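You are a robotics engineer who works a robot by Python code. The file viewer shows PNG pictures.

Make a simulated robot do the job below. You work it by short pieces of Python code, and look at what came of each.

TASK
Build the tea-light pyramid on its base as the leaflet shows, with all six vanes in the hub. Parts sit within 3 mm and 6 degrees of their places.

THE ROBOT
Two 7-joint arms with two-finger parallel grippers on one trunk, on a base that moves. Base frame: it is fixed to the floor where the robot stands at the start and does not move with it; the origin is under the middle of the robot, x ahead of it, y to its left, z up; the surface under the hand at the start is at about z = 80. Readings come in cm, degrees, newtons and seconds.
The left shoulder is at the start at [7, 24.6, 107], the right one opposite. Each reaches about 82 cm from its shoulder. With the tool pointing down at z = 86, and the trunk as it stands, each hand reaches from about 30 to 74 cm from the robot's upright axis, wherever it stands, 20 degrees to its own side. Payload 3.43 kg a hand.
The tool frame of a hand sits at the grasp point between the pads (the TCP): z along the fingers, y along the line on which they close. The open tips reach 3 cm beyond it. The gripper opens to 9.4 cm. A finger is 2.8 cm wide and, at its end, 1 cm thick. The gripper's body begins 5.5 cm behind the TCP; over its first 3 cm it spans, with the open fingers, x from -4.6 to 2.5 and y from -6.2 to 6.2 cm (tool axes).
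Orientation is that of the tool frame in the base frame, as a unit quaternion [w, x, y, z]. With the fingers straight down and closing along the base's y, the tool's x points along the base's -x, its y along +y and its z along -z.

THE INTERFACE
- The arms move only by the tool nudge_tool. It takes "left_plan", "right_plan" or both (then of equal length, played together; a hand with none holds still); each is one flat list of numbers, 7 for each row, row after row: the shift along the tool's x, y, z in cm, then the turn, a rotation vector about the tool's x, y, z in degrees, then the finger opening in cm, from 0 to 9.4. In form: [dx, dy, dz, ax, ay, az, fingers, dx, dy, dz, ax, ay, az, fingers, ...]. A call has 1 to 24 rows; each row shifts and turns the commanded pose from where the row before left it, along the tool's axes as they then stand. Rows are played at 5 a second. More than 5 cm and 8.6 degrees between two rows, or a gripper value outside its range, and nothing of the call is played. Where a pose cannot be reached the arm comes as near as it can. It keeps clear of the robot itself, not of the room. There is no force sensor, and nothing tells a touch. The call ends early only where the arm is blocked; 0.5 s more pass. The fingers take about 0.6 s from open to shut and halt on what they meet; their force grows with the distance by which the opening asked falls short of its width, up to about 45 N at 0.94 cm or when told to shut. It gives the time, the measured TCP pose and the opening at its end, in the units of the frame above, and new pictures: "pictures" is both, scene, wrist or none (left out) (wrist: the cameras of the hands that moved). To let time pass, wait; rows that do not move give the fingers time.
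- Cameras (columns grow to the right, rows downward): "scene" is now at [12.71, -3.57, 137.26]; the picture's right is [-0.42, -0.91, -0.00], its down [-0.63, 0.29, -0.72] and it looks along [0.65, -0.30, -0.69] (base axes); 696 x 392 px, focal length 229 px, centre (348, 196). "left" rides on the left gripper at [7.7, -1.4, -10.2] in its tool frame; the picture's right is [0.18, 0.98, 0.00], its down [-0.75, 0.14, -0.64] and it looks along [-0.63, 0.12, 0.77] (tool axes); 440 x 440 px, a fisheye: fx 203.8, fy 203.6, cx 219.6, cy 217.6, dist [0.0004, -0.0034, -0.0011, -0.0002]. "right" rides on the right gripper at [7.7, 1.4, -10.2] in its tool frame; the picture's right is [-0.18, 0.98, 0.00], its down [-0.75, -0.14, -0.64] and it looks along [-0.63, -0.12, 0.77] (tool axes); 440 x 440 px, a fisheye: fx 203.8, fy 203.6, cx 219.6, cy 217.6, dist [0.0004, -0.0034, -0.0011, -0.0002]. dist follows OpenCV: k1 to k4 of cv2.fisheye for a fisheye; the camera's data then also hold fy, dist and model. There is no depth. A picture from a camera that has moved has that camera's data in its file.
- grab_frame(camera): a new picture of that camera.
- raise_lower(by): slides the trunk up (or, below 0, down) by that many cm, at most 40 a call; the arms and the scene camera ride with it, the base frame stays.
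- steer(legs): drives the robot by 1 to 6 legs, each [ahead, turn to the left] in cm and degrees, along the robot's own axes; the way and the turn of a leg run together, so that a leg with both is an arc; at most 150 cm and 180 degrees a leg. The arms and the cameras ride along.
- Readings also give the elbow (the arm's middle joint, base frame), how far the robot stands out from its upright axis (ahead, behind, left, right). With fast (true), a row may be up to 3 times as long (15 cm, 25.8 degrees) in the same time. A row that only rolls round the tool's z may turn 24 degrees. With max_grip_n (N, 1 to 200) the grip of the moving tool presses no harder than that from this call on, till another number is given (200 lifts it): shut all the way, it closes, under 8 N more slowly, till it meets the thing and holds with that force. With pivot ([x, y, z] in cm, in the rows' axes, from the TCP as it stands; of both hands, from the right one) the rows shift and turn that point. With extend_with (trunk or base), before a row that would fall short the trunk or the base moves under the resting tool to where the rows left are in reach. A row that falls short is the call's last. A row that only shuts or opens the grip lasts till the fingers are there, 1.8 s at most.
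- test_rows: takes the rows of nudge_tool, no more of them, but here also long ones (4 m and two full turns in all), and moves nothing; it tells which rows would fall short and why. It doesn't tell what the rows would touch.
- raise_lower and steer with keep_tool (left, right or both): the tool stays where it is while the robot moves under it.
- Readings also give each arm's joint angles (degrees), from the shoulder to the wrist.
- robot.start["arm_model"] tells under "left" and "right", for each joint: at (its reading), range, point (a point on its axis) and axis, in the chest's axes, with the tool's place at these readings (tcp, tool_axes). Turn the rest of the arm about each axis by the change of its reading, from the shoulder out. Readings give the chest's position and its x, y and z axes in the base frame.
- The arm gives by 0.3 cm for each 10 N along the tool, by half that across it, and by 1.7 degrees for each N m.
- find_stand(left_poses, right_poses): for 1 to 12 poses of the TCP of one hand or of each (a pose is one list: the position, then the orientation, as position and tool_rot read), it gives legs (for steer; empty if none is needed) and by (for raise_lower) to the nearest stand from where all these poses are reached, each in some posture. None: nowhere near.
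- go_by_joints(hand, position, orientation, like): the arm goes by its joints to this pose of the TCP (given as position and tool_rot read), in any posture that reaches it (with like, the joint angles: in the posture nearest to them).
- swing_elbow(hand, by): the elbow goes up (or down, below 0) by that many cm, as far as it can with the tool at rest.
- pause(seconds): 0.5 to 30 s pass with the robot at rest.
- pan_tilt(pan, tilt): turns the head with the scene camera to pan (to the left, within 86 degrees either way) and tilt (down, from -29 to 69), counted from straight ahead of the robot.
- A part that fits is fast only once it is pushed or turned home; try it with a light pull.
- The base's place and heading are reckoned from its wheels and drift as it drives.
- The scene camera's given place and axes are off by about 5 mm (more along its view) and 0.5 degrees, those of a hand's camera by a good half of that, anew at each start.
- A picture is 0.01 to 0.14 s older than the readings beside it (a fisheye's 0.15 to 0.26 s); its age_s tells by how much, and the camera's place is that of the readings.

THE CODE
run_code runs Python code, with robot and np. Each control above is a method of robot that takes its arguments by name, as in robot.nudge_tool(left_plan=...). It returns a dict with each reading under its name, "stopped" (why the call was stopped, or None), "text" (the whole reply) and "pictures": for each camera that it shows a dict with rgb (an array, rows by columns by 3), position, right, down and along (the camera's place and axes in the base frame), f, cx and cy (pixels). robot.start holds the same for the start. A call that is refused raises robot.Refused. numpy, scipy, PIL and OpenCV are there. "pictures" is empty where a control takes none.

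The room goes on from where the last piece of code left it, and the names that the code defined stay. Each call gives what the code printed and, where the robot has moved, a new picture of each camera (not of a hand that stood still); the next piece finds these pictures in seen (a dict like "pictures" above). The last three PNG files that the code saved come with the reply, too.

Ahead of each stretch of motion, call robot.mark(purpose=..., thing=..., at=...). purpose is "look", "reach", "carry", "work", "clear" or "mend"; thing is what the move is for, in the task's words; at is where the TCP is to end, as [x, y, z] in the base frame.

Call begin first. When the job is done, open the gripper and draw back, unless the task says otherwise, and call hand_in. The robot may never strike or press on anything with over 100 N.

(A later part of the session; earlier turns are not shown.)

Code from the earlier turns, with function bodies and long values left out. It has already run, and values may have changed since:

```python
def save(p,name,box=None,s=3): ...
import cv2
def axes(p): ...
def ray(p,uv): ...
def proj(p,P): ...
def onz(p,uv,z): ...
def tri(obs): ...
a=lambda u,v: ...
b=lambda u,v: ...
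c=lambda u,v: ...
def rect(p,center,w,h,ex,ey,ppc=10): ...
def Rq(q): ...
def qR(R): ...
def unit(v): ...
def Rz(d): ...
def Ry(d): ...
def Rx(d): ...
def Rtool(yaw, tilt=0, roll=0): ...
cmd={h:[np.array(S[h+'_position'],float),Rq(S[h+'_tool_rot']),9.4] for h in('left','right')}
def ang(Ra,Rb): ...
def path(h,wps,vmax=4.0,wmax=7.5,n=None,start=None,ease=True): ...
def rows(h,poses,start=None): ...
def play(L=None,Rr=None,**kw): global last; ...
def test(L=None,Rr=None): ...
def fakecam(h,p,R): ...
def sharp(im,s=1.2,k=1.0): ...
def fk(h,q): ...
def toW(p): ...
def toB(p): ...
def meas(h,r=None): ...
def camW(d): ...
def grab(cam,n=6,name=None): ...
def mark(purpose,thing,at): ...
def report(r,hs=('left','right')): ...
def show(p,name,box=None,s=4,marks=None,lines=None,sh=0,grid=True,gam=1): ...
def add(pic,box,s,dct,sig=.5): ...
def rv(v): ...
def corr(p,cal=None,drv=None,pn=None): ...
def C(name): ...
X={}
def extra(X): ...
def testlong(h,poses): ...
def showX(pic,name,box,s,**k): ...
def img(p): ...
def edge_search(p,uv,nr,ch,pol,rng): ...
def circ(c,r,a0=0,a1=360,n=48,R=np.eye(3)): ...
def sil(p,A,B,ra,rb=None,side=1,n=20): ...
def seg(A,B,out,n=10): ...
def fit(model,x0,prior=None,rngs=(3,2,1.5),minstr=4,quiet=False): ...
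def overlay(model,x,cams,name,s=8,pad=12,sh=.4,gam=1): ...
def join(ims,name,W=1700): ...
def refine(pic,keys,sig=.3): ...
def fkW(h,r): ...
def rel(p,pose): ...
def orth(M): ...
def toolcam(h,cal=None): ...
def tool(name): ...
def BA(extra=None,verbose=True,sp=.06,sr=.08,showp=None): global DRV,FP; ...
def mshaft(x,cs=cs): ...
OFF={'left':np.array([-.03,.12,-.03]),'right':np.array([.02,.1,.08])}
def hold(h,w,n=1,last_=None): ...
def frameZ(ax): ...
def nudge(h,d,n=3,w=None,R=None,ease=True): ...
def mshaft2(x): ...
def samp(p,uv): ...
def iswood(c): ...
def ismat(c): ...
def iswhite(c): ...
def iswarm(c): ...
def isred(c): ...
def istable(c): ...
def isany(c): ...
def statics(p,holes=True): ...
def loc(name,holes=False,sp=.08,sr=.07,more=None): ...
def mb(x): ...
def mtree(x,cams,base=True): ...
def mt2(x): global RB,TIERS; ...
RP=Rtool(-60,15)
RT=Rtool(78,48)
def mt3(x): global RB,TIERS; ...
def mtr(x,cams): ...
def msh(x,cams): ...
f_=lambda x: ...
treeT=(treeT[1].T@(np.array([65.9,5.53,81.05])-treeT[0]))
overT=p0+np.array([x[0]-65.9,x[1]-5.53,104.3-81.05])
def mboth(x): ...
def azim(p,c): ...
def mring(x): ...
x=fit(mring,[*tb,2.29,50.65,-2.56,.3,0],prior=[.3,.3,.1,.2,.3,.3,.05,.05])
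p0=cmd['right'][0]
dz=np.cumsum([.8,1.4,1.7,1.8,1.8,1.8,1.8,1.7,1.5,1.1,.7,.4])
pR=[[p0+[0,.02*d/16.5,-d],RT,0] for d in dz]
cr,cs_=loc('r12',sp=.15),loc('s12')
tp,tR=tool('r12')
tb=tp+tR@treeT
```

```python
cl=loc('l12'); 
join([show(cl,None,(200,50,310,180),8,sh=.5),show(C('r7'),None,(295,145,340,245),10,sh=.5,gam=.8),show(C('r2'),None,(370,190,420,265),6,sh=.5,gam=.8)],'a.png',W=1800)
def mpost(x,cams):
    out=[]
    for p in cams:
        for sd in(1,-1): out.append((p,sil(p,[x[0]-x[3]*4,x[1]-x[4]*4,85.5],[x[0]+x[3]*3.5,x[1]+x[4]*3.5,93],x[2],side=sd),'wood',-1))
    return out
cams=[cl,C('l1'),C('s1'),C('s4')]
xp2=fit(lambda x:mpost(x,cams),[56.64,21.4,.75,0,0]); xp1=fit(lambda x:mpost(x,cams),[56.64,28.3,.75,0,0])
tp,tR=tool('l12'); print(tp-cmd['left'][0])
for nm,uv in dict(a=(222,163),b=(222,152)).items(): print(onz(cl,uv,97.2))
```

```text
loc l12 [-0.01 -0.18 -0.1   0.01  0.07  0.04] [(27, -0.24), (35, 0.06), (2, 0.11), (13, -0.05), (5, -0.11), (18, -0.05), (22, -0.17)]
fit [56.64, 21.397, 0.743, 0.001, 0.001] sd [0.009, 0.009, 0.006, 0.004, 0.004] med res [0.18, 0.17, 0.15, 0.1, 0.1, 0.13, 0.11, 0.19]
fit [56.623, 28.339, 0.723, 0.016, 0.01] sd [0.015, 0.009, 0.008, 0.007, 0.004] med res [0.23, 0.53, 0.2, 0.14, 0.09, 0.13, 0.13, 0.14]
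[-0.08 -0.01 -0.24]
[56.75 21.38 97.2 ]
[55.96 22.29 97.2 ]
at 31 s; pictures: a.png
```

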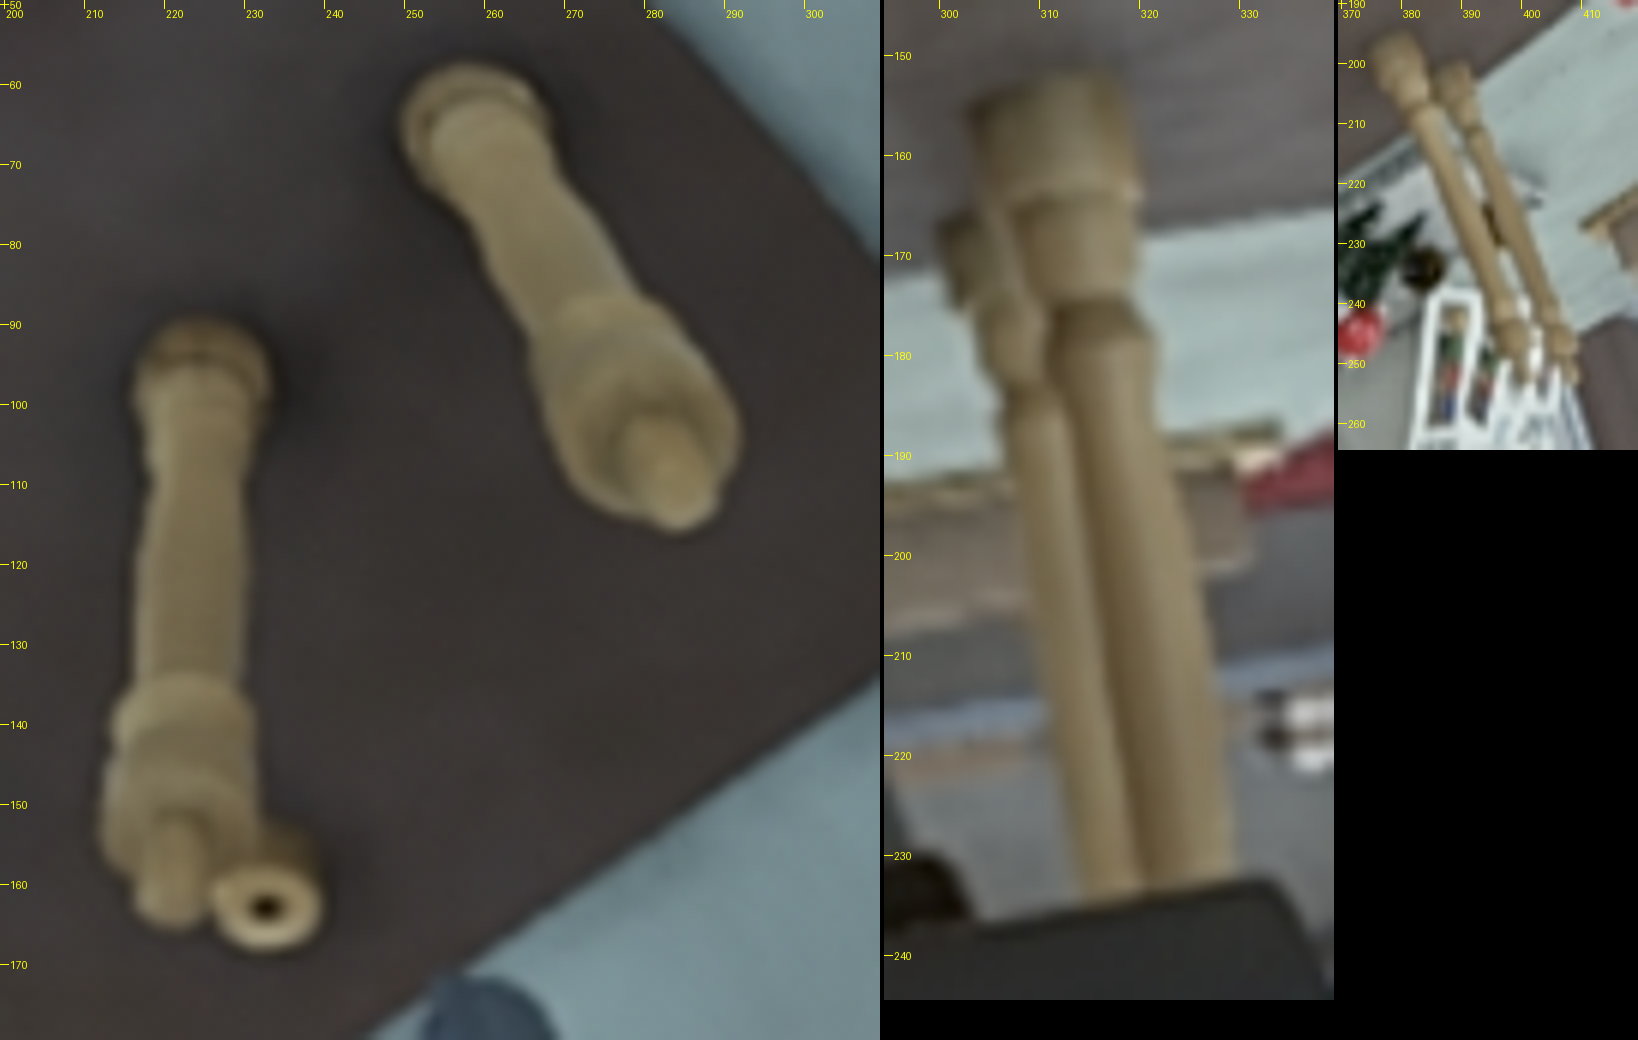

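```python
p0=cmd['right'][0]
mark('clear','tree',(48.5,-18.5,94.5))
r=play(Rr=[[p0-[0,0,.2],RT,0],[p0-[0,0,.2],RT,3.8]])
obsR=np.array([48.5,-18.5,94.5])
OFF['left']=np.array([-.08,0,-.1])
gP2=np.array([56.64,21.4,96.8])-OFF['left']
pR=path('right',[(p0-4*RT[:,2],RT,4.2),(obsR,Rtool(80,45),6.5)],vmax=3.5)
pL=path('left',[(gP2,RP,3.2)],n=len(pR))
mark('reach','first post',gP2)
r=play(pL,pR)
l13=grab('left',8,'l13'); cl=loc('l13'); tp,tR=tool('l13'); print('post in tool',tR.T@(np.array([56.64,21.4,tp[2]])-tp),tp-cmd['left'][0])
x=fit(lambda x:mpost([*x,0,0],[cl]),[56.64,21.4,.75],prior=[.1,.1,.1]); print(tR.T@(np.array([x[0],x[1],tp[2]])-tp))
overlay(lambda x:mpost([*x,0,0],[cl]),x,[cl],'a.png',pad=50,s=5)
```

```text
right pos [50.35 -2.51 92.12] err [-0.05  0.21  0.18] rot err [0.47 0.3  0.15] w 3.85 q [145.5, 3.7, 14.4, 109.8, 76.7, -43.4, -112.2] elb [ 26.04 -25.37 128.98]
t 32.0 stopped None chest [  0.16   0.11 106.91]
left pos [56.61 21.35 96.91] err [-0.11 -0.05  0.01] rot err [ 0.14  0.03 -0.03] w 3.21 q [140.1, 32.6, 32.3, 91.6, -19.7, -67.7, -16.7] elb [ 24.81  39.38 124.62]
right pos [ 48.56 -18.44  94.22] err [ 0.06  0.06 -0.28] rot err [ 0.17  0.15 -0.02] w 6.48 q [154.9, 12.9, -6.0, 113.6, 64.8, -60.7, -108.9] elb [ 22.44 -31.23 131.34]
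t 34.1 stopped None chest [  0.38   0.12 106.97]
loc l13 [ 0.   -0.07 -0.08  0.16  0.03  0.01] [(23, -0.42), (36, 0.0), (10, -0.15), (11, -0.07), (4, -0.04), (1, 0.69), (12, -0.0), (18, -0.09)]
post in tool [-0.05  0.05  0.01] [-0.15  0.02 -0.16]
fit [56.654, 21.409, 0.728] sd [0.064, 0.078, 0.011] med res [0.49, 0.26]
[-0.05  0.07  0.01]
at 34 s; pictures: scene, right, left, a.png
```

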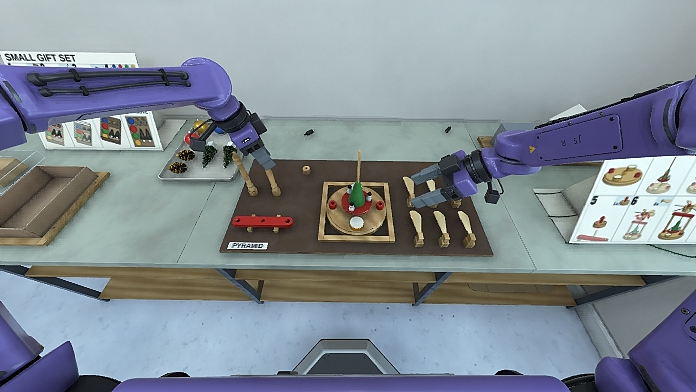

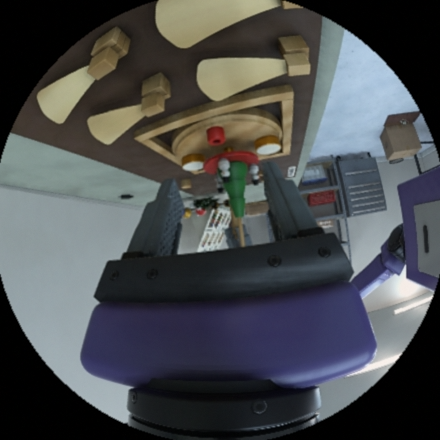

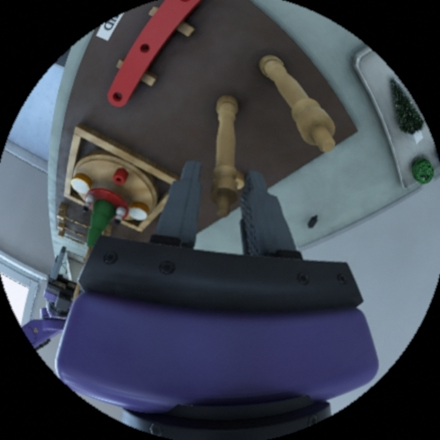

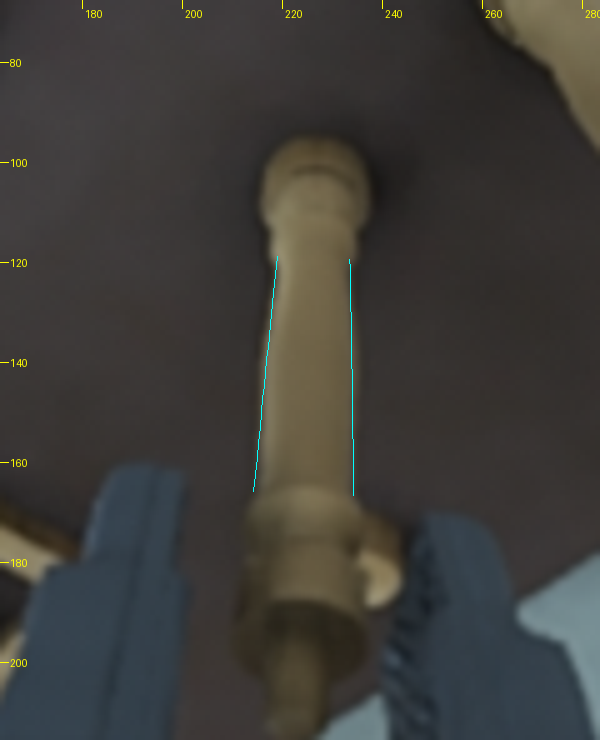

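```python
r=play(hold('left',0),max_grip_n=40)
p0=cmd['left'][0]; ov=p0+[X['sockR'][0]-56.64,X['sockR'][1]-21.4,4.5]
wl=[(p0+[0,0,3],RP,0),(p0+[.8,-5,6],RP,0),((57.8,-2,103),RP,0),((55,-8.3,102.6),RP,0),(ov,RP,0)]
pL=path('left',wl,vmax=3.3); print(len(pL)); print(np.array([q[0] for q in pL]))
if 1.2<r['left_width']<2:
    mark('carry','first post',ov); r=play(pL)
l14=grab('left',8,'l14'); r14=grab('right',8,'r14'); s14=grab('scene',8,'s14')
cl,cr,cs_=loc('l14'),loc('r14'),loc('s14'); print(tool('l14')[0]-cmd['left'][0])
mk=lambda p:[proj(p,X['sockR'])]
join([show(cl,None,(190,70,270,160),9,sh=.5,marks=mk(cl)),show(cr,None,(190,115,250,215),9,sh=.5,marks=mk(cr)),show(cs_,None,(360,160,400,215),9,marks=mk(cs_))],'a.png')
```

```text
left pos [56.52 21.45 96.99] err [-0.2   0.05  0.09] rot err [ 0.14  0.03 -0.03] w 1.66 q [140.3, 32.6, 32.2, 91.7, -19.7, -67.7, -16.6] elb [ 24.9   39.28 124.7 ]
t 35.0 stopped None chest [  0.37   0.14 106.97]
13
[[ 56.72  21.4   99.  ]
 [ 56.95  20.34 101.41]
 [ 57.49  16.9  102.86]
 [ 57.6   13.87 102.93]
 [ 57.67  10.68 102.96]
 [ 57.73   7.37 102.98]
 [ 57.77   4.04 102.99]
 [ 57.79   0.77 103.  ]
 [ 57.79  -2.37 103.  ]
 [ 56.84  -5.87 102.88]
 [ 55.06  -8.27 102.61]
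 [ 52.3   -9.01 101.89]
 [ 50.67  -9.12 101.4 ]]
left pos [ 50.66  -9.16 101.43] err [-0.01 -0.04  0.03] rot err [ 0.1  -0.07 -0.02] w 1.66 q [140.7, -6.1, 48.2, 78.0, -5.2, -66.9, 8.2] elb [ 26.54  20.1  127.77]
t 38.1 stopped None chest [  0.35   0.13 106.95]
loc l14 [ 0.53  0.17  0.06  0.   -0.17  0.17] [(20, -0.33), (9, 0.21), (20, 0.03), (22, 0.11), (7, -0.15), (8, -0.1), (15, -0.16)]
loc r14 [ 0.16 -0.05 -0.05 -0.07  0.12 -0.  ] [(33, -0.07), (29, -0.04), (24, 0.14), (19, -0.07), (9, 0.0), (16, -0.34), (20, -0.13), (7, -0.2)]
loc s14 [ 0.05  0.05 -0.04 -0.01  0.02  0.02] [(33, 0.14), (4, 0.16), (24, 0.13), (19, -0.02), (24, 0.06), (17, -0.11), (23, -0.23), (22, -0.23)]
[0.45 0.15 0.15]
at 38 s; pictures: scene, left, a.png
```

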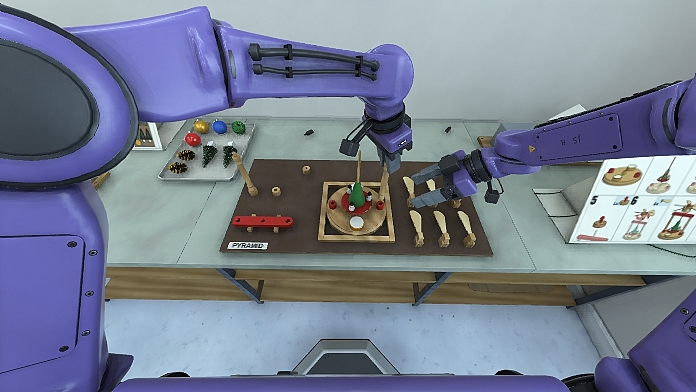

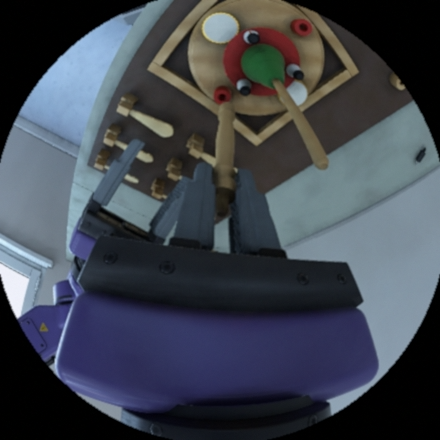

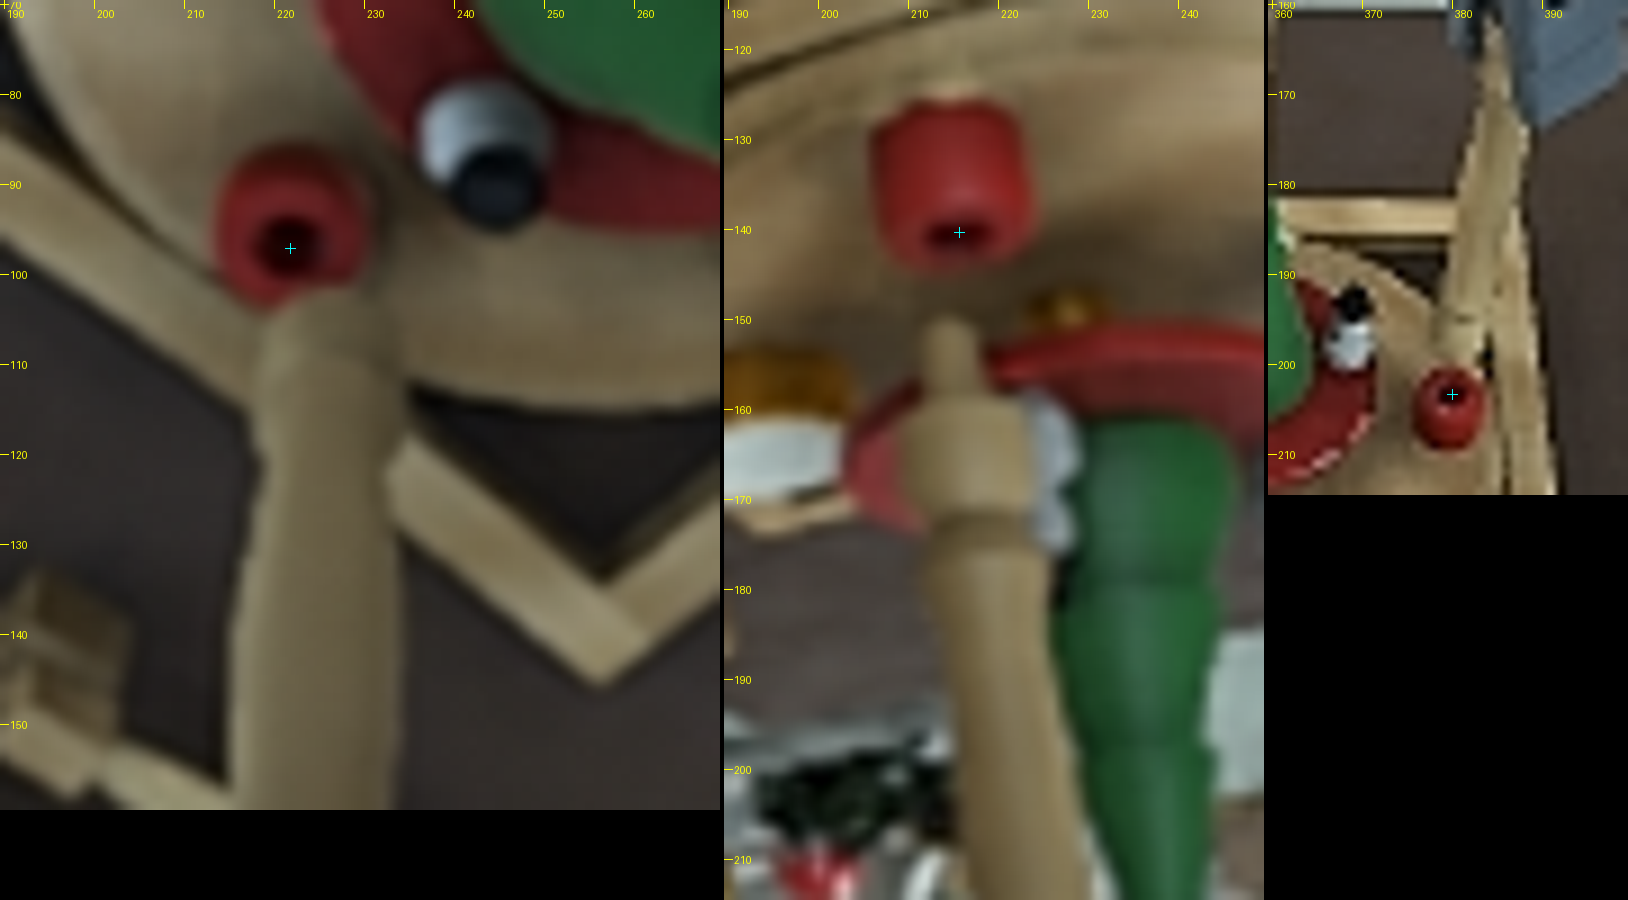

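```python
last=robot.pause(seconds=.5); report(last,['left'])
l14=grab('left',8,'l14'); r14=grab('right',8,'r14'); s14=grab('scene',8,'s14')
cl,cr,cs_=loc('l14'),loc('r14'),loc('s14'); print(tool('l14')[0]-cmd['left'][0])
join([show(cl,None,(190,70,270,160),9,sh=.5,marks=mk(cl)),show(cr,None,(190,115,250,215),9,sh=.5,marks=mk(cr)),show(cs_,None,(360,160,400,215),9,marks=mk(cs_))],'a.png')
```

```text
left pos [ 50.7   -9.14 101.41] err [ 0.03 -0.03  0.01] rot err [ 0.14  0.03 -0.03] w 1.66 q [140.6, -6.0, 48.2, 77.9, -5.1, -67.0, 8.2] elb [ 26.54  20.1  127.77]
t 38.6 stopped None chest [  0.37   0.13 106.95]
loc l14 [ 0.09  0.19 -0.06  0.01 -0.05  0.15] [(27, -0.25), (14, 0.4), (13, -0.11), (20, 0.05), (22, -0.07), (7, -0.13), (5, -0.64), (8, -0.08), (15, -0.26)]
loc r14 [ 0.2  -0.04 -0.06 -0.08  0.17 -0.  ] [(36, -0.07), (28, -0.03), (24, 0.13), (20, -0.1), (9, 0.01), (17, -0.4), (19, -0.1), (7, -0.22)]
loc s14 [ 0.08  0.05 -0.05 -0.02  0.03  0.02] [(34, 0.12), (3, 0.08), (24, 0.13), (19, -0.04), (24, 0.06), (17, -0.08), (23, -0.25), (23, -0.22)]
[ 0.02  0.18 -0.  ]
at 39 s; pictures: scene, a.png
```

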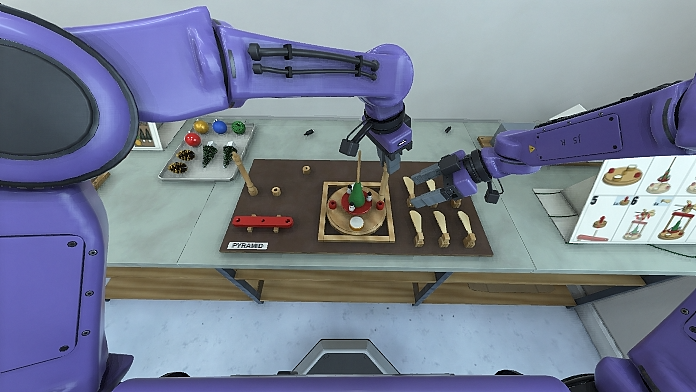

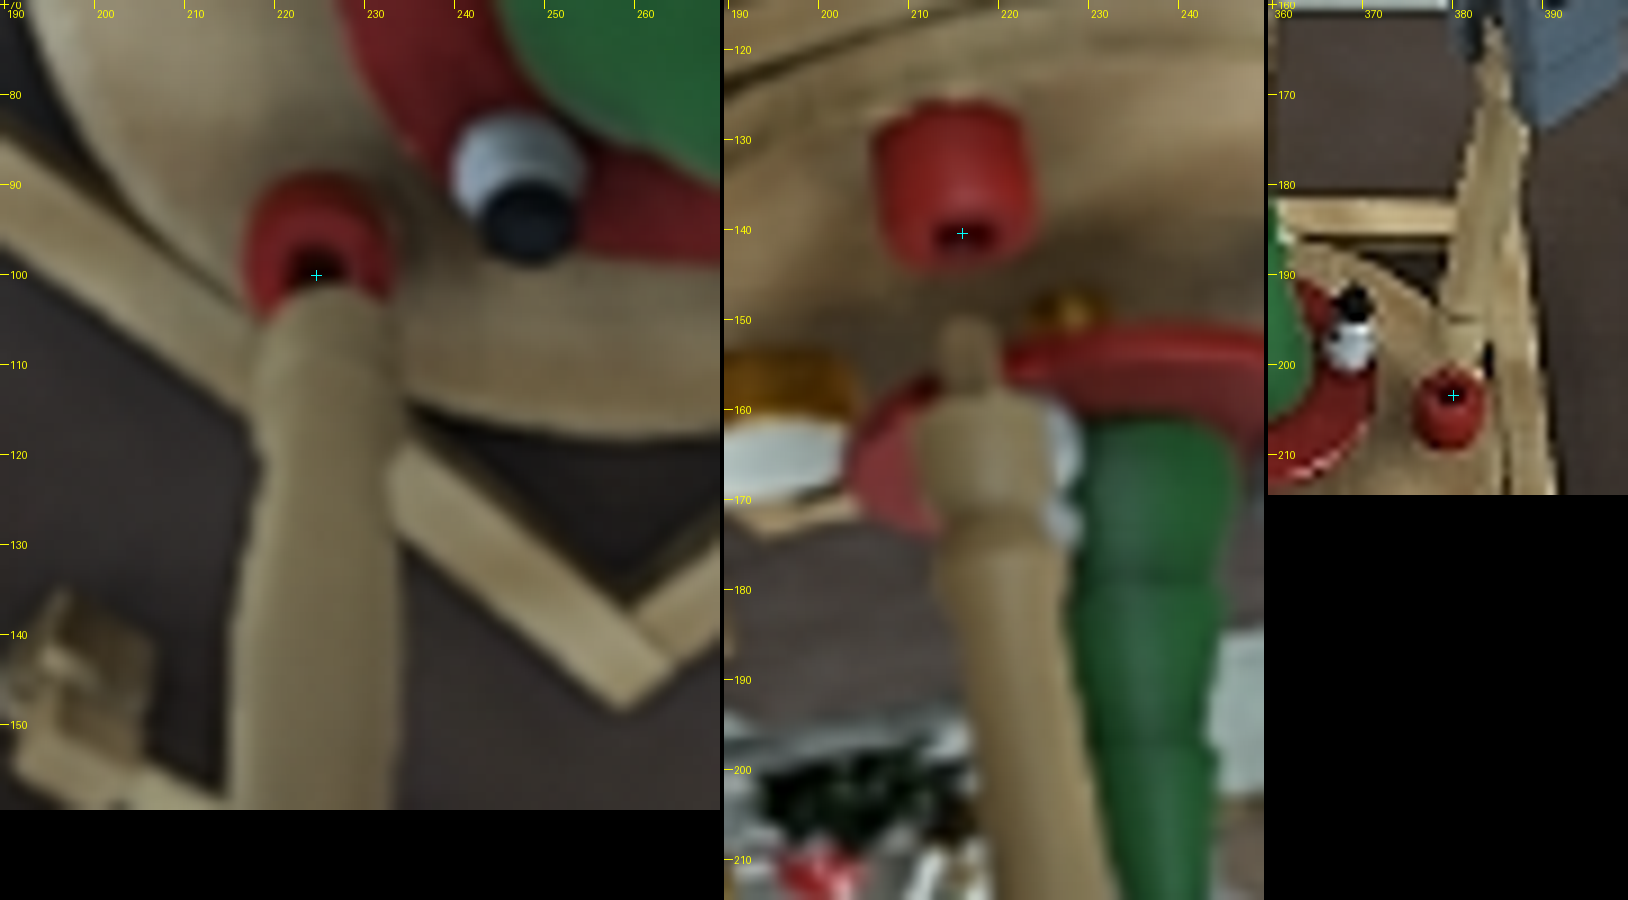

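```python
def mps(x,zt,cl,cr,cs_,rr=True):
    c=np.array([x[0],x[1],zt]); ax=unit([x[2],x[3],1]); s=np.array([x[4],x[5],84.7]); out=[]
    for sd in(1,-1):
        out.append((cl,sil(cl,c+ax*5,c+ax*11,x[6],side=sd),'wood',0))
        if cs_ is not None: out.append((cs_,sil(cs_,c+ax*5,c+ax*10,x[6],side=sd),'wood',0))
        if cr is not None:
            out.append((cr,sil(cr,c+ax*5,c+ax*9,x[6],side=sd),'wood',0))
            out.append((cr,sil(cr,c+ax*.3,c+ax*.7,x[8],side=sd,n=5),'G',-1))
        for p in(cl,cr,cs_):
            if p is not None: out.append((p,sil(p,s-[0,0,1.2],s-[0,0,.3],x[7],side=sd,n=6),'G',1))
    return out
f_=lambda x:mps(x,85.7,cl,cr,cs_)
x=fit(f_,[50.6,-9.1,0,0,50.59,-9.12,.74,1.05,.42],prior=[.3,.3,.02,.02,.2,.2,.05,.05,.05]); overlay(f_,x,[cl,cr,cs_],'a.png',s=8)
print('peg - socket',x[:2]-x[4:6], onz(cr,(216.3,149.7),85.7),tri([(cr,(216.3,151.5)),(cl,proj(cl,[x[0],x[1],85.7]))]))
```

```text
fit [50.775, -8.88, -0.004, -0.008, 50.613, -9.11, 0.741, 1.048, 0.38] sd [0.018, 0.051, 0.003, 0.006, 0.012, 0.024, 0.007, 0.011, 0.016] med res [0.36, 0.18, 0.38, 0.17, 0.04, 0.1, 0.11, 0.3, 0.11, 0.18, 0.09, 0.6, 0.1, 0.46]
peg - socket [0.16 0.23] [50.85 -8.63 85.7 ] (array([50.77, -8.8 , 86.  ]), [array([ 0.5, -0.3]), array([0.4, 0.5])])
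at 39 s; pictures: a.png
```

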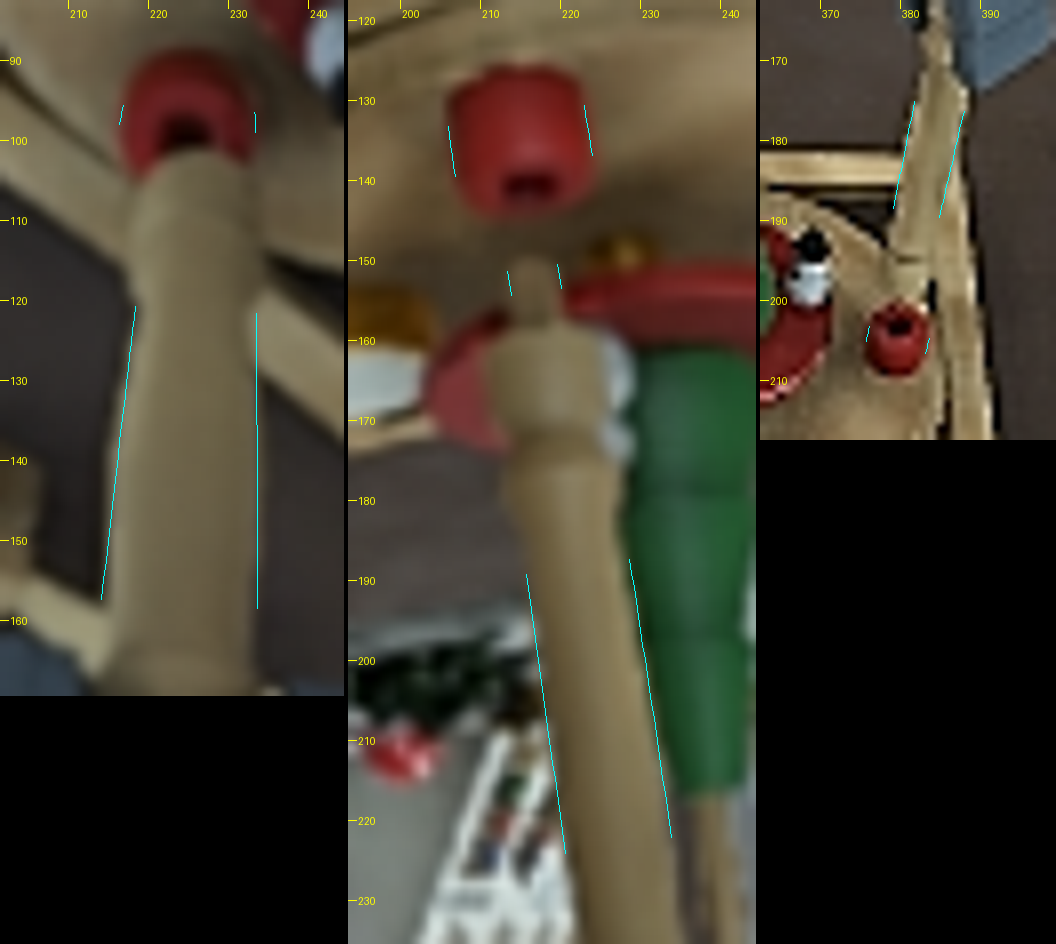

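```python
def settle(P,n=2): return P+[P[-1]]*n
mark('work','first post into its socket',cmd['left'][0]-[0,0,2.5])
r=play(settle(nudge('left',[-.16,-.2,-1.05],3)))
l15=grab('left',8,'l15'); r15=grab('right',8,'r15'); s15=grab('scene',8,'s15')
cl,cr,cs_=loc('l15'),loc('r15'),loc('s15'); print(tool('l15')[0]-cmd['left'][0])
f_=lambda x:mps(x,84.85,cl,cr,cs_)
x=fit(f_,[50.6,-9.1,0,0,50.61,-9.11,.74,1.05,.39],prior=[.3,.3,.01,.01,.2,.2,.05,.05,.05]); overlay(f_,x,[cl,cr,cs_],'a.png',s=8)
print('peg - socket',x[:2]-x[4:6])
```

```text
left pos [ 50.61  -9.25 100.38] err [0.1  0.07 0.03] rot err [ 0.14  0.03 -0.03] w 1.66 q [140.1, -6.6, 47.8, 78.6, -5.8, -65.2, 8.0] elb [ 26.5   19.42 127.35]
t 39.6 stopped None chest [  0.37   0.13 106.95]
loc l15 [ 0.07  0.04 -0.08  0.03 -0.06  0.11] [(26, -0.29), (20, 0.42), (13, -0.16), (21, 0.02), (22, -0.04), (6, -0.01), (5, -0.73), (9, -0.11), (16, -0.29)]
loc r15 [ 0.19 -0.04 -0.06 -0.08  0.16  0.  ] [(36, -0.08), (29, -0.03), (24, 0.13), (20, -0.09), (9, -0.02), (17, -0.42), (19, -0.11), (7, -0.2)]
loc s15 [ 0.09  0.05 -0.05 -0.02  0.02  0.03] [(34, 0.11), (3, 0.44), (24, 0.11), (19, -0.08), (24, 0.04), (17, -0.07), (20, -0.28), (23, -0.23)]
[ 0.01  0.13 -0.05]
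fit [50.594, -9.199, -0.003, -0.003, 50.603, -9.149, 0.748, 1.043, 0.302] sd [0.017, 0.046, 0.002, 0.005, 0.011, 0.021, 0.006, 0.01, 0.015] med res [0.39, 0.17, 0.15, 0.22, 0.03, 0.09, 0.27, 0.34, 0.17, 0.22, 0.04, 0.3, 0.15, 0.55]
peg - socket [-0.01 -0.05]
at 40 s; pictures: scene, left, a.png
```

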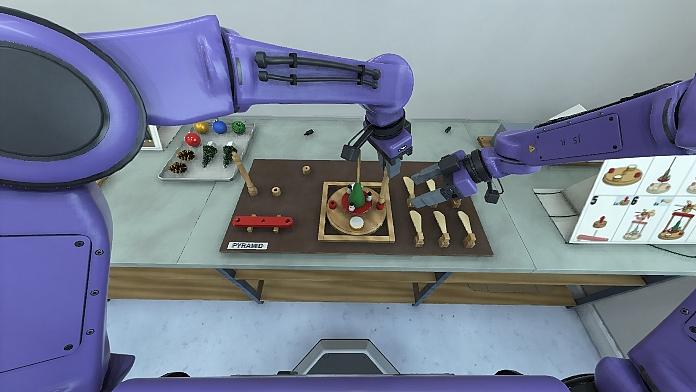

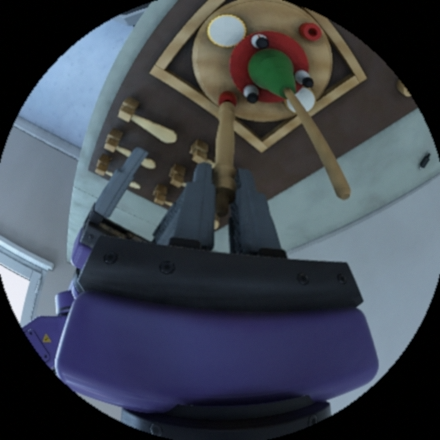

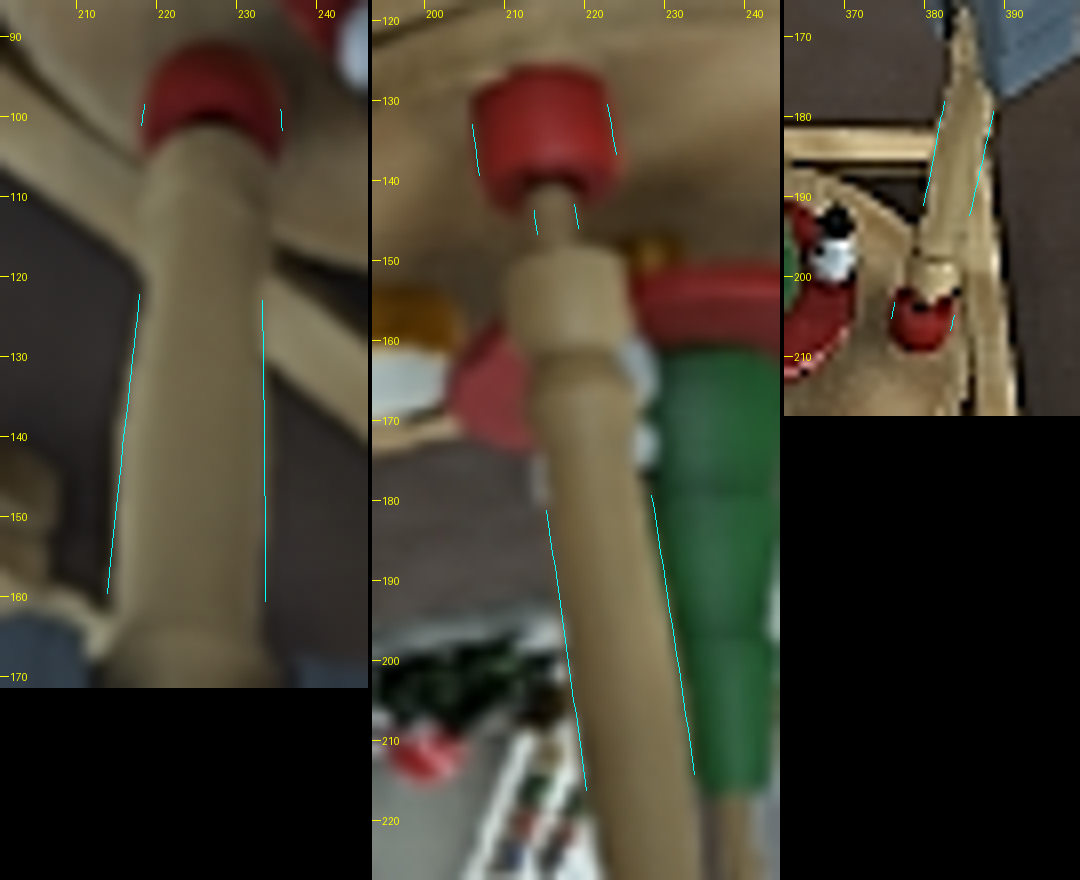

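```python
r=play(settle(nudge('left',[0,.03,-1.85],5)))
l16=grab('left',8,'l16'); r16=grab('right',8,'r16'); s16=grab('scene',8,'s16')
cl,cr,cs_=loc('l16'),loc('r16'),loc('s16'); print(tool('l16')[0],tool('l16')[0]-cmd['left'][0])
join([show(cl,None,(190,70,270,230),6,sh=.5),show(cr,None,(190,115,250,215),9,sh=.5),show(cs_,None,(350,140,410,215),9)],'a.png')
```

```text
left pos [50.53 -9.23 98.78] err [0.02 0.05 0.28] rot err [-0.   -0.03 -0.03] w 1.66 q [139.2, -7.0, 46.9, 79.8, -7.0, -62.4, 7.2] elb [ 26.98  19.34 127.23]
t 41.1 stopped None chest [  0.32   0.13 106.96]
loc l16 [-0.01  0.13  0.15  0.03 -0.11  0.08] [(29, -0.25), (17, 0.43), (13, -0.15), (21, 0.04), (22, -0.05), (5, -0.0), (3, -0.66), (7, -0.13), (14, -0.24)]
loc r16 [ 0.1   0.    0.01 -0.05  0.12 -0.  ] [(32, -0.14), (27, -0.11), (24, 0.16), (19, -0.08), (9, -0.04), (17, -0.4), (19, -0.08), (6, -0.06)]
loc s16 [ 0.06  0.06 -0.05 -0.02  0.01  0.02] [(33, 0.1), (3, 0.39), (24, 0.12), (19, -0.04), (24, 0.03), (17, -0.09), (19, -0.24), (23, -0.22)]
[50.52 -9.13 98.81] [0.01 0.16 0.31]
at 41 s; pictures: scene, left, a.png
```

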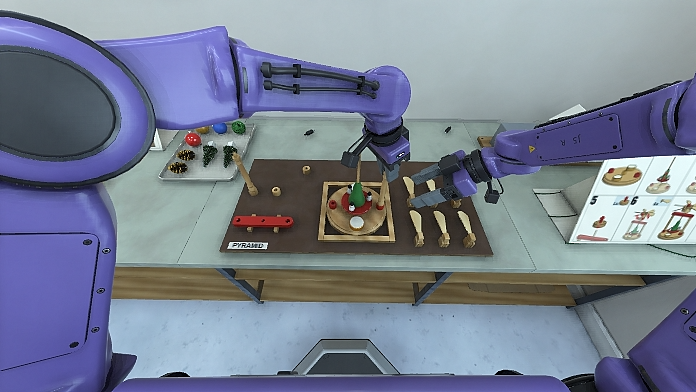

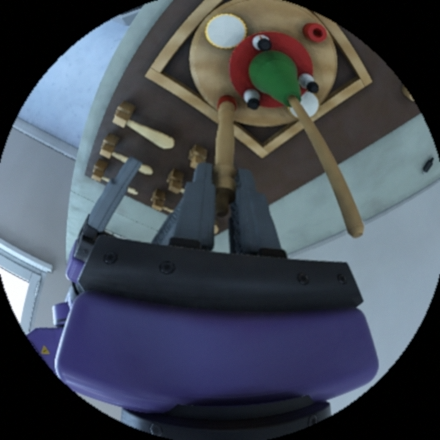

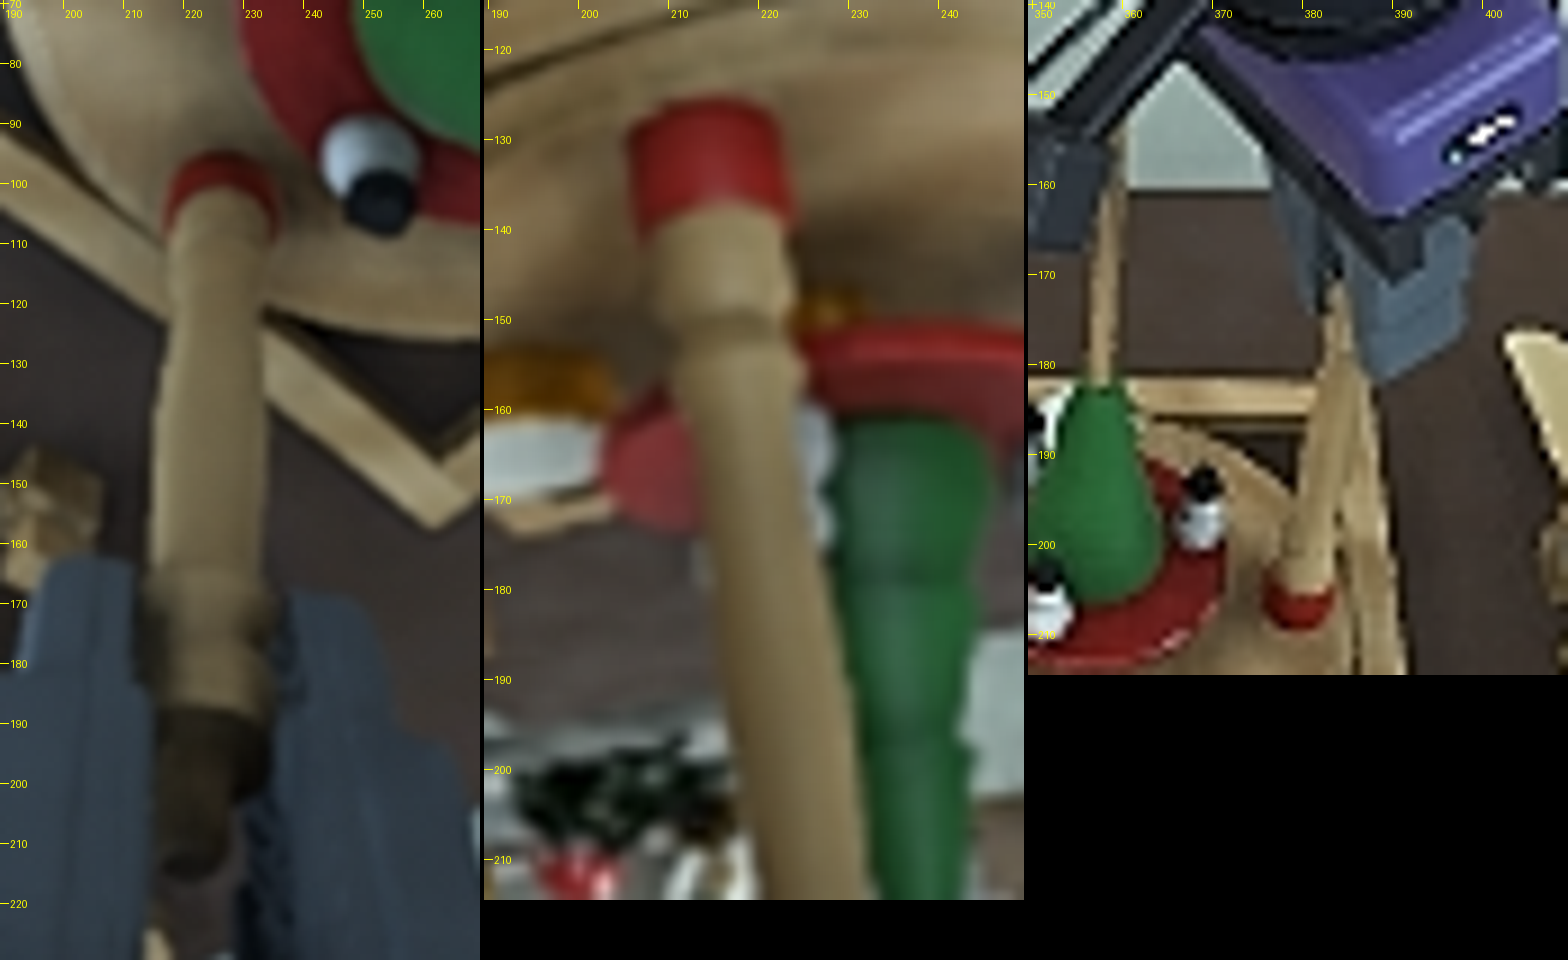

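```python
def shift(pa,pb,box):
    A=img(pa)[box[1]:box[3],box[0]:box[2]].mean(2).astype(np.float32); B=img(pb).mean(2).astype(np.float32)
    M=np.array([[1,0,box[0]],[0,1,box[1]]],np.float32)
    cc,M=cv2.findTransformECC(A,B,M,cv2.MOTION_TRANSLATION,(3,100,1e-5),None,1); return M[:,2]-box[:2],round(cc,3)
r=play(settle(nudge('left',[0,0,.55],2)))
l17=grab('left',8,'l17'); r17=grab('right',8,'r17')
cl=loc('l17'); print(tool('l17')[0],tool('l17')[0]-cmd['left'][0])
print('post',shift(r16,r17,(211,135,222,158)),'socket',shift(r16,r17,(200,118,228,133)))
join([show(r16,None,(190,115,250,185),9,sh=.5),show(r17,None,(190,115,250,185),9,sh=.5)],'a.png')
```

```text
left pos [50.59 -9.38 99.13] err [ 0.08 -0.09  0.08] rot err [ 0.14  0.03 -0.03] w 1.66 q [139.3, -7.0, 47.1, 79.4, -6.6, -63.1, 7.3] elb [ 27.09  19.   127.47]
t 42.1 stopped None chest [  0.37   0.13 106.95]
loc l17 [ 0.12 -0.03 -0.11  0.02 -0.09  0.04] [(25, -0.24), (17, 0.4), (13, -0.16), (21, 0.01), (22, -0.05), (5, -0.06), (4, -0.73), (7, -0.19), (14, -0.32)]
[50.55 -9.14 98.98] [ 0.04  0.14 -0.07]
post (array([0.68, 1.68]), 0.972) socket (array([0.61, 0.32]), 0.984)
at 42 s; pictures: scene, a.png
```

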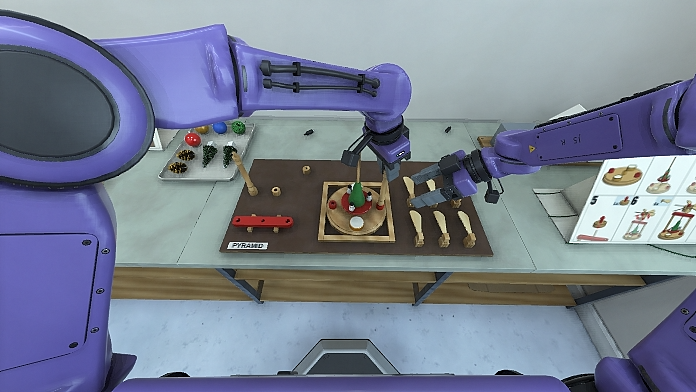

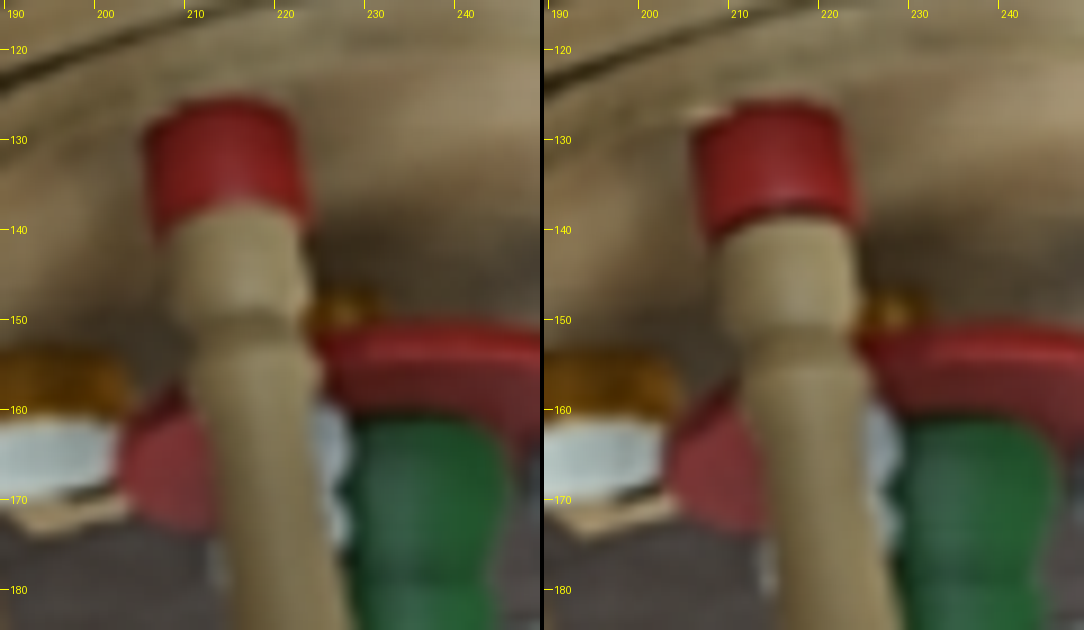

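```python
p0=cmd['left'][0]
r=play([[p0-[0,0,.4],RP,0],[p0-[0,0,.8],RP,0],[p0-[0,0,.8],RP,0]])
p1=p0-[0,0,.3]
gP1=np.array([56.63,28.34,96.8])-np.array([-.12,.02,-.12])
mark('clear','first post',p1+[0,0,8])
r=play([[p1,RP,0],[p1,RP,3.2]])
wl=[(p1+[.3,0,5],RP,3.3),(p1+[2,6,9.5],RP,3.5),((55.5,16,106.5),RP,3.5),(gP1+[-.2,-.8,5],RP,3.3),(gP1,RP,3.2)]
pL=path('left',wl,vmax=4.2); print(len(pL)); print(np.array([q[0] for q in pL]))
mark('reach','second post',gP1)
r=play(settle(pL,1))
l18=grab('left',8,'l18'); cl=loc('l18'); tp,tR=tool('l18'); print(tp-cmd['left'][0])
x=fit(lambda x:mpost([*x,0,0],[cl]),[56.63,28.34,.74],prior=[.1,.1,.1]); print('post in tool',tR.T@(np.array([x[0],x[1],tp[2]])-tp))
```

```text
left pos [50.48 -9.23 98.91] err [-0.02  0.06  0.66] rot err [-0.04 -0.14 -0.02] w 1.66 q [139.1, -7.1, 46.8, 79.6, -7.0, -62.3, 7.1] elb [ 27.13  19.14 127.34]
t 42.8 stopped None chest [  0.21   0.1  106.99]
left pos [50.44 -9.24 98.87] err [-0.07  0.04  0.12] rot err [-0.04 -0.14 -0.02] w 3.16 q [139.3, -7.1, 46.9, 80.0, -7.0, -62.1, 7.1] elb [ 27.27  19.13 127.35]
t 43.7 stopped None chest [  0.3    0.15 106.98]
13
[[ 50.6   -9.29 101.48]
 [ 51.04  -8.84 105.01]
 [ 52.06  -5.18 107.8 ]
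 [ 52.91  -1.35 108.22]
 [ 53.63   2.6  108.03]
 [ 54.3    6.79 107.68]
 [ 54.89  11.03 107.2 ]
 [ 55.4   15.15 106.63]
 [ 55.83  19.48 105.82]
 [ 56.21  24.08 104.41]
 [ 56.5   27.2  102.44]
 [ 56.69  28.18  99.07]
 [ 56.75  28.32  96.92]]
left pos [56.63 28.52 97.02] err [-0.12  0.2   0.1 ] rot err [ 0.22 -0.13 -0.17] w 3.19 q [141.0, 41.4, 30.4, 89.7, -22.0, -73.1, -21.3] elb [ 23.17  43.08 123.  ]
t 47.1 stopped None chest [  0.33   0.2  106.85]
loc l18 [ 0.02 -0.05  0.04 -0.    0.11  0.06] [(25, -0.41), (35, -0.09), (3, -0.24), (19, -0.17), (3, -0.14), (2, 0.27), (10, -0.2)]
[-0.19  0.18 -0.03]
fit [56.729, 28.4, 0.737] sd [0.109, 0.133, 0.015] med res [0.36, 0.38]
post in tool [-0.16  0.09  0.04]
at 47 s; pictures: scene, left
```

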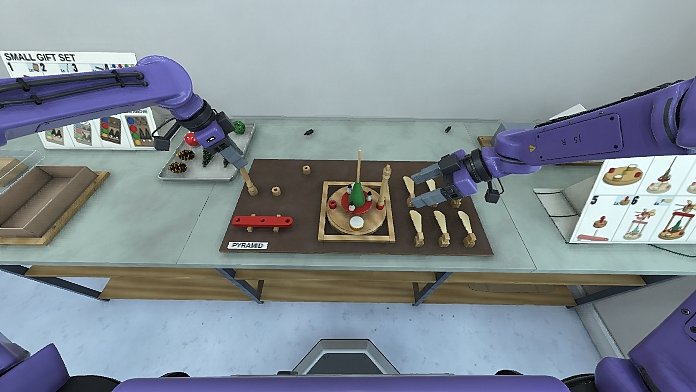

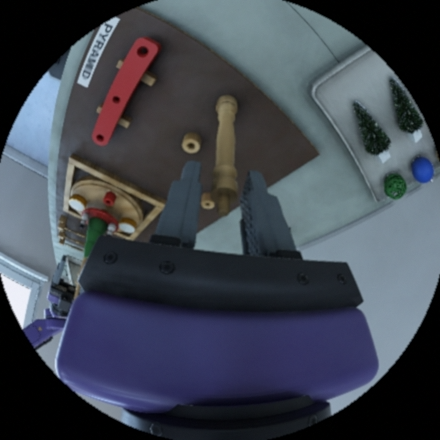

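```python
r=play(hold('left',0),max_grip_n=40)
p0=cmd['left'][0]; ov=np.array([50.58,4.07,100.85])
wl=[(p0+[0,0,2.8],RP,0),(p0+[-1.2,-4.5,5.3],RP,0),((51.3,7.2,102),RP,0),(ov,RP,0)]
pL=path('left',wl,vmax=3.3); print(len(pL))
if 1.2<r['left_width']<2:
    mark('carry','second post',ov); r=play(settle(pL))
l19=grab('left',8,'l19'); s19=grab('scene',8,'s19'); r19=grab('right',6,'r19')
cl,cs_=loc('l19'),loc('s19'); print(tool('l19')[0]-cmd['left'][0])
f_=lambda x:mps(x,85.2,cl,None,cs_)
x=fit(f_,[50.64,4.07,0,0,50.64,4.07,.74,1.05,.39],prior=[.3,.3,.006,.006,.2,.2,.05,.05,.05]); overlay(f_,x,[cl,cs_],'a.png',s=10)
print('peg - socket',x[:2]-x[4:6])
```

```text
left pos [56.67 28.56 97.07] err [-0.08  0.24  0.15] rot err [ 0.22 -0.13 -0.17] w 1.64 q [141.0, 41.4, 30.4, 89.6, -21.9, -73.2, -21.4] elb [ 23.17  43.08 123.  ]
t 47.8 stopped None chest [  0.32   0.2  106.85]
10
left pos [ 50.54   3.99 100.96] err [-0.04 -0.08  0.11] rot err [ 0.22 -0.13 -0.17] w 1.64 q [145.4, 14.8, 43.0, 96.7, -14.2, -63.4, 1.7] elb [ 24.91  30.54 129.45]
t 50.3 stopped None chest [  0.34   0.12 107.03]
loc l19 [ 0.06  0.16  0.12  0.09 -0.    0.08] [(34, 0.22), (9, 0.31), (16, -0.07), (12, -0.09), (15, -0.04), (7, -0.54), (8, -0.49), (17, -0.16)]
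loc s19 [ 0.07  0.03 -0.05 -0.01  0.02  0.  ] [(34, 0.1), (4, 0.07), (24, 0.13), (16, -0.05), (24, 0.04), (17, -0.11), (20, -0.23), (28, -0.18)]
[0.14 0.26 0.08]
fit [51.11, 4.41, -0.025, -0.047, 50.643, 4.07, 0.82, 1.035, 0.39] sd [0.112, 0.158, 0.014, 0.019, 0.026, 0.029, 0.012, 0.012, 0.05] med res [0.29, 0.26, 0.05, 0.22, 0.21, 0.2, 0.09, 0.11]
peg - socket [0.47 0.34]
at 50 s; pictures: scene, left, a.png
```

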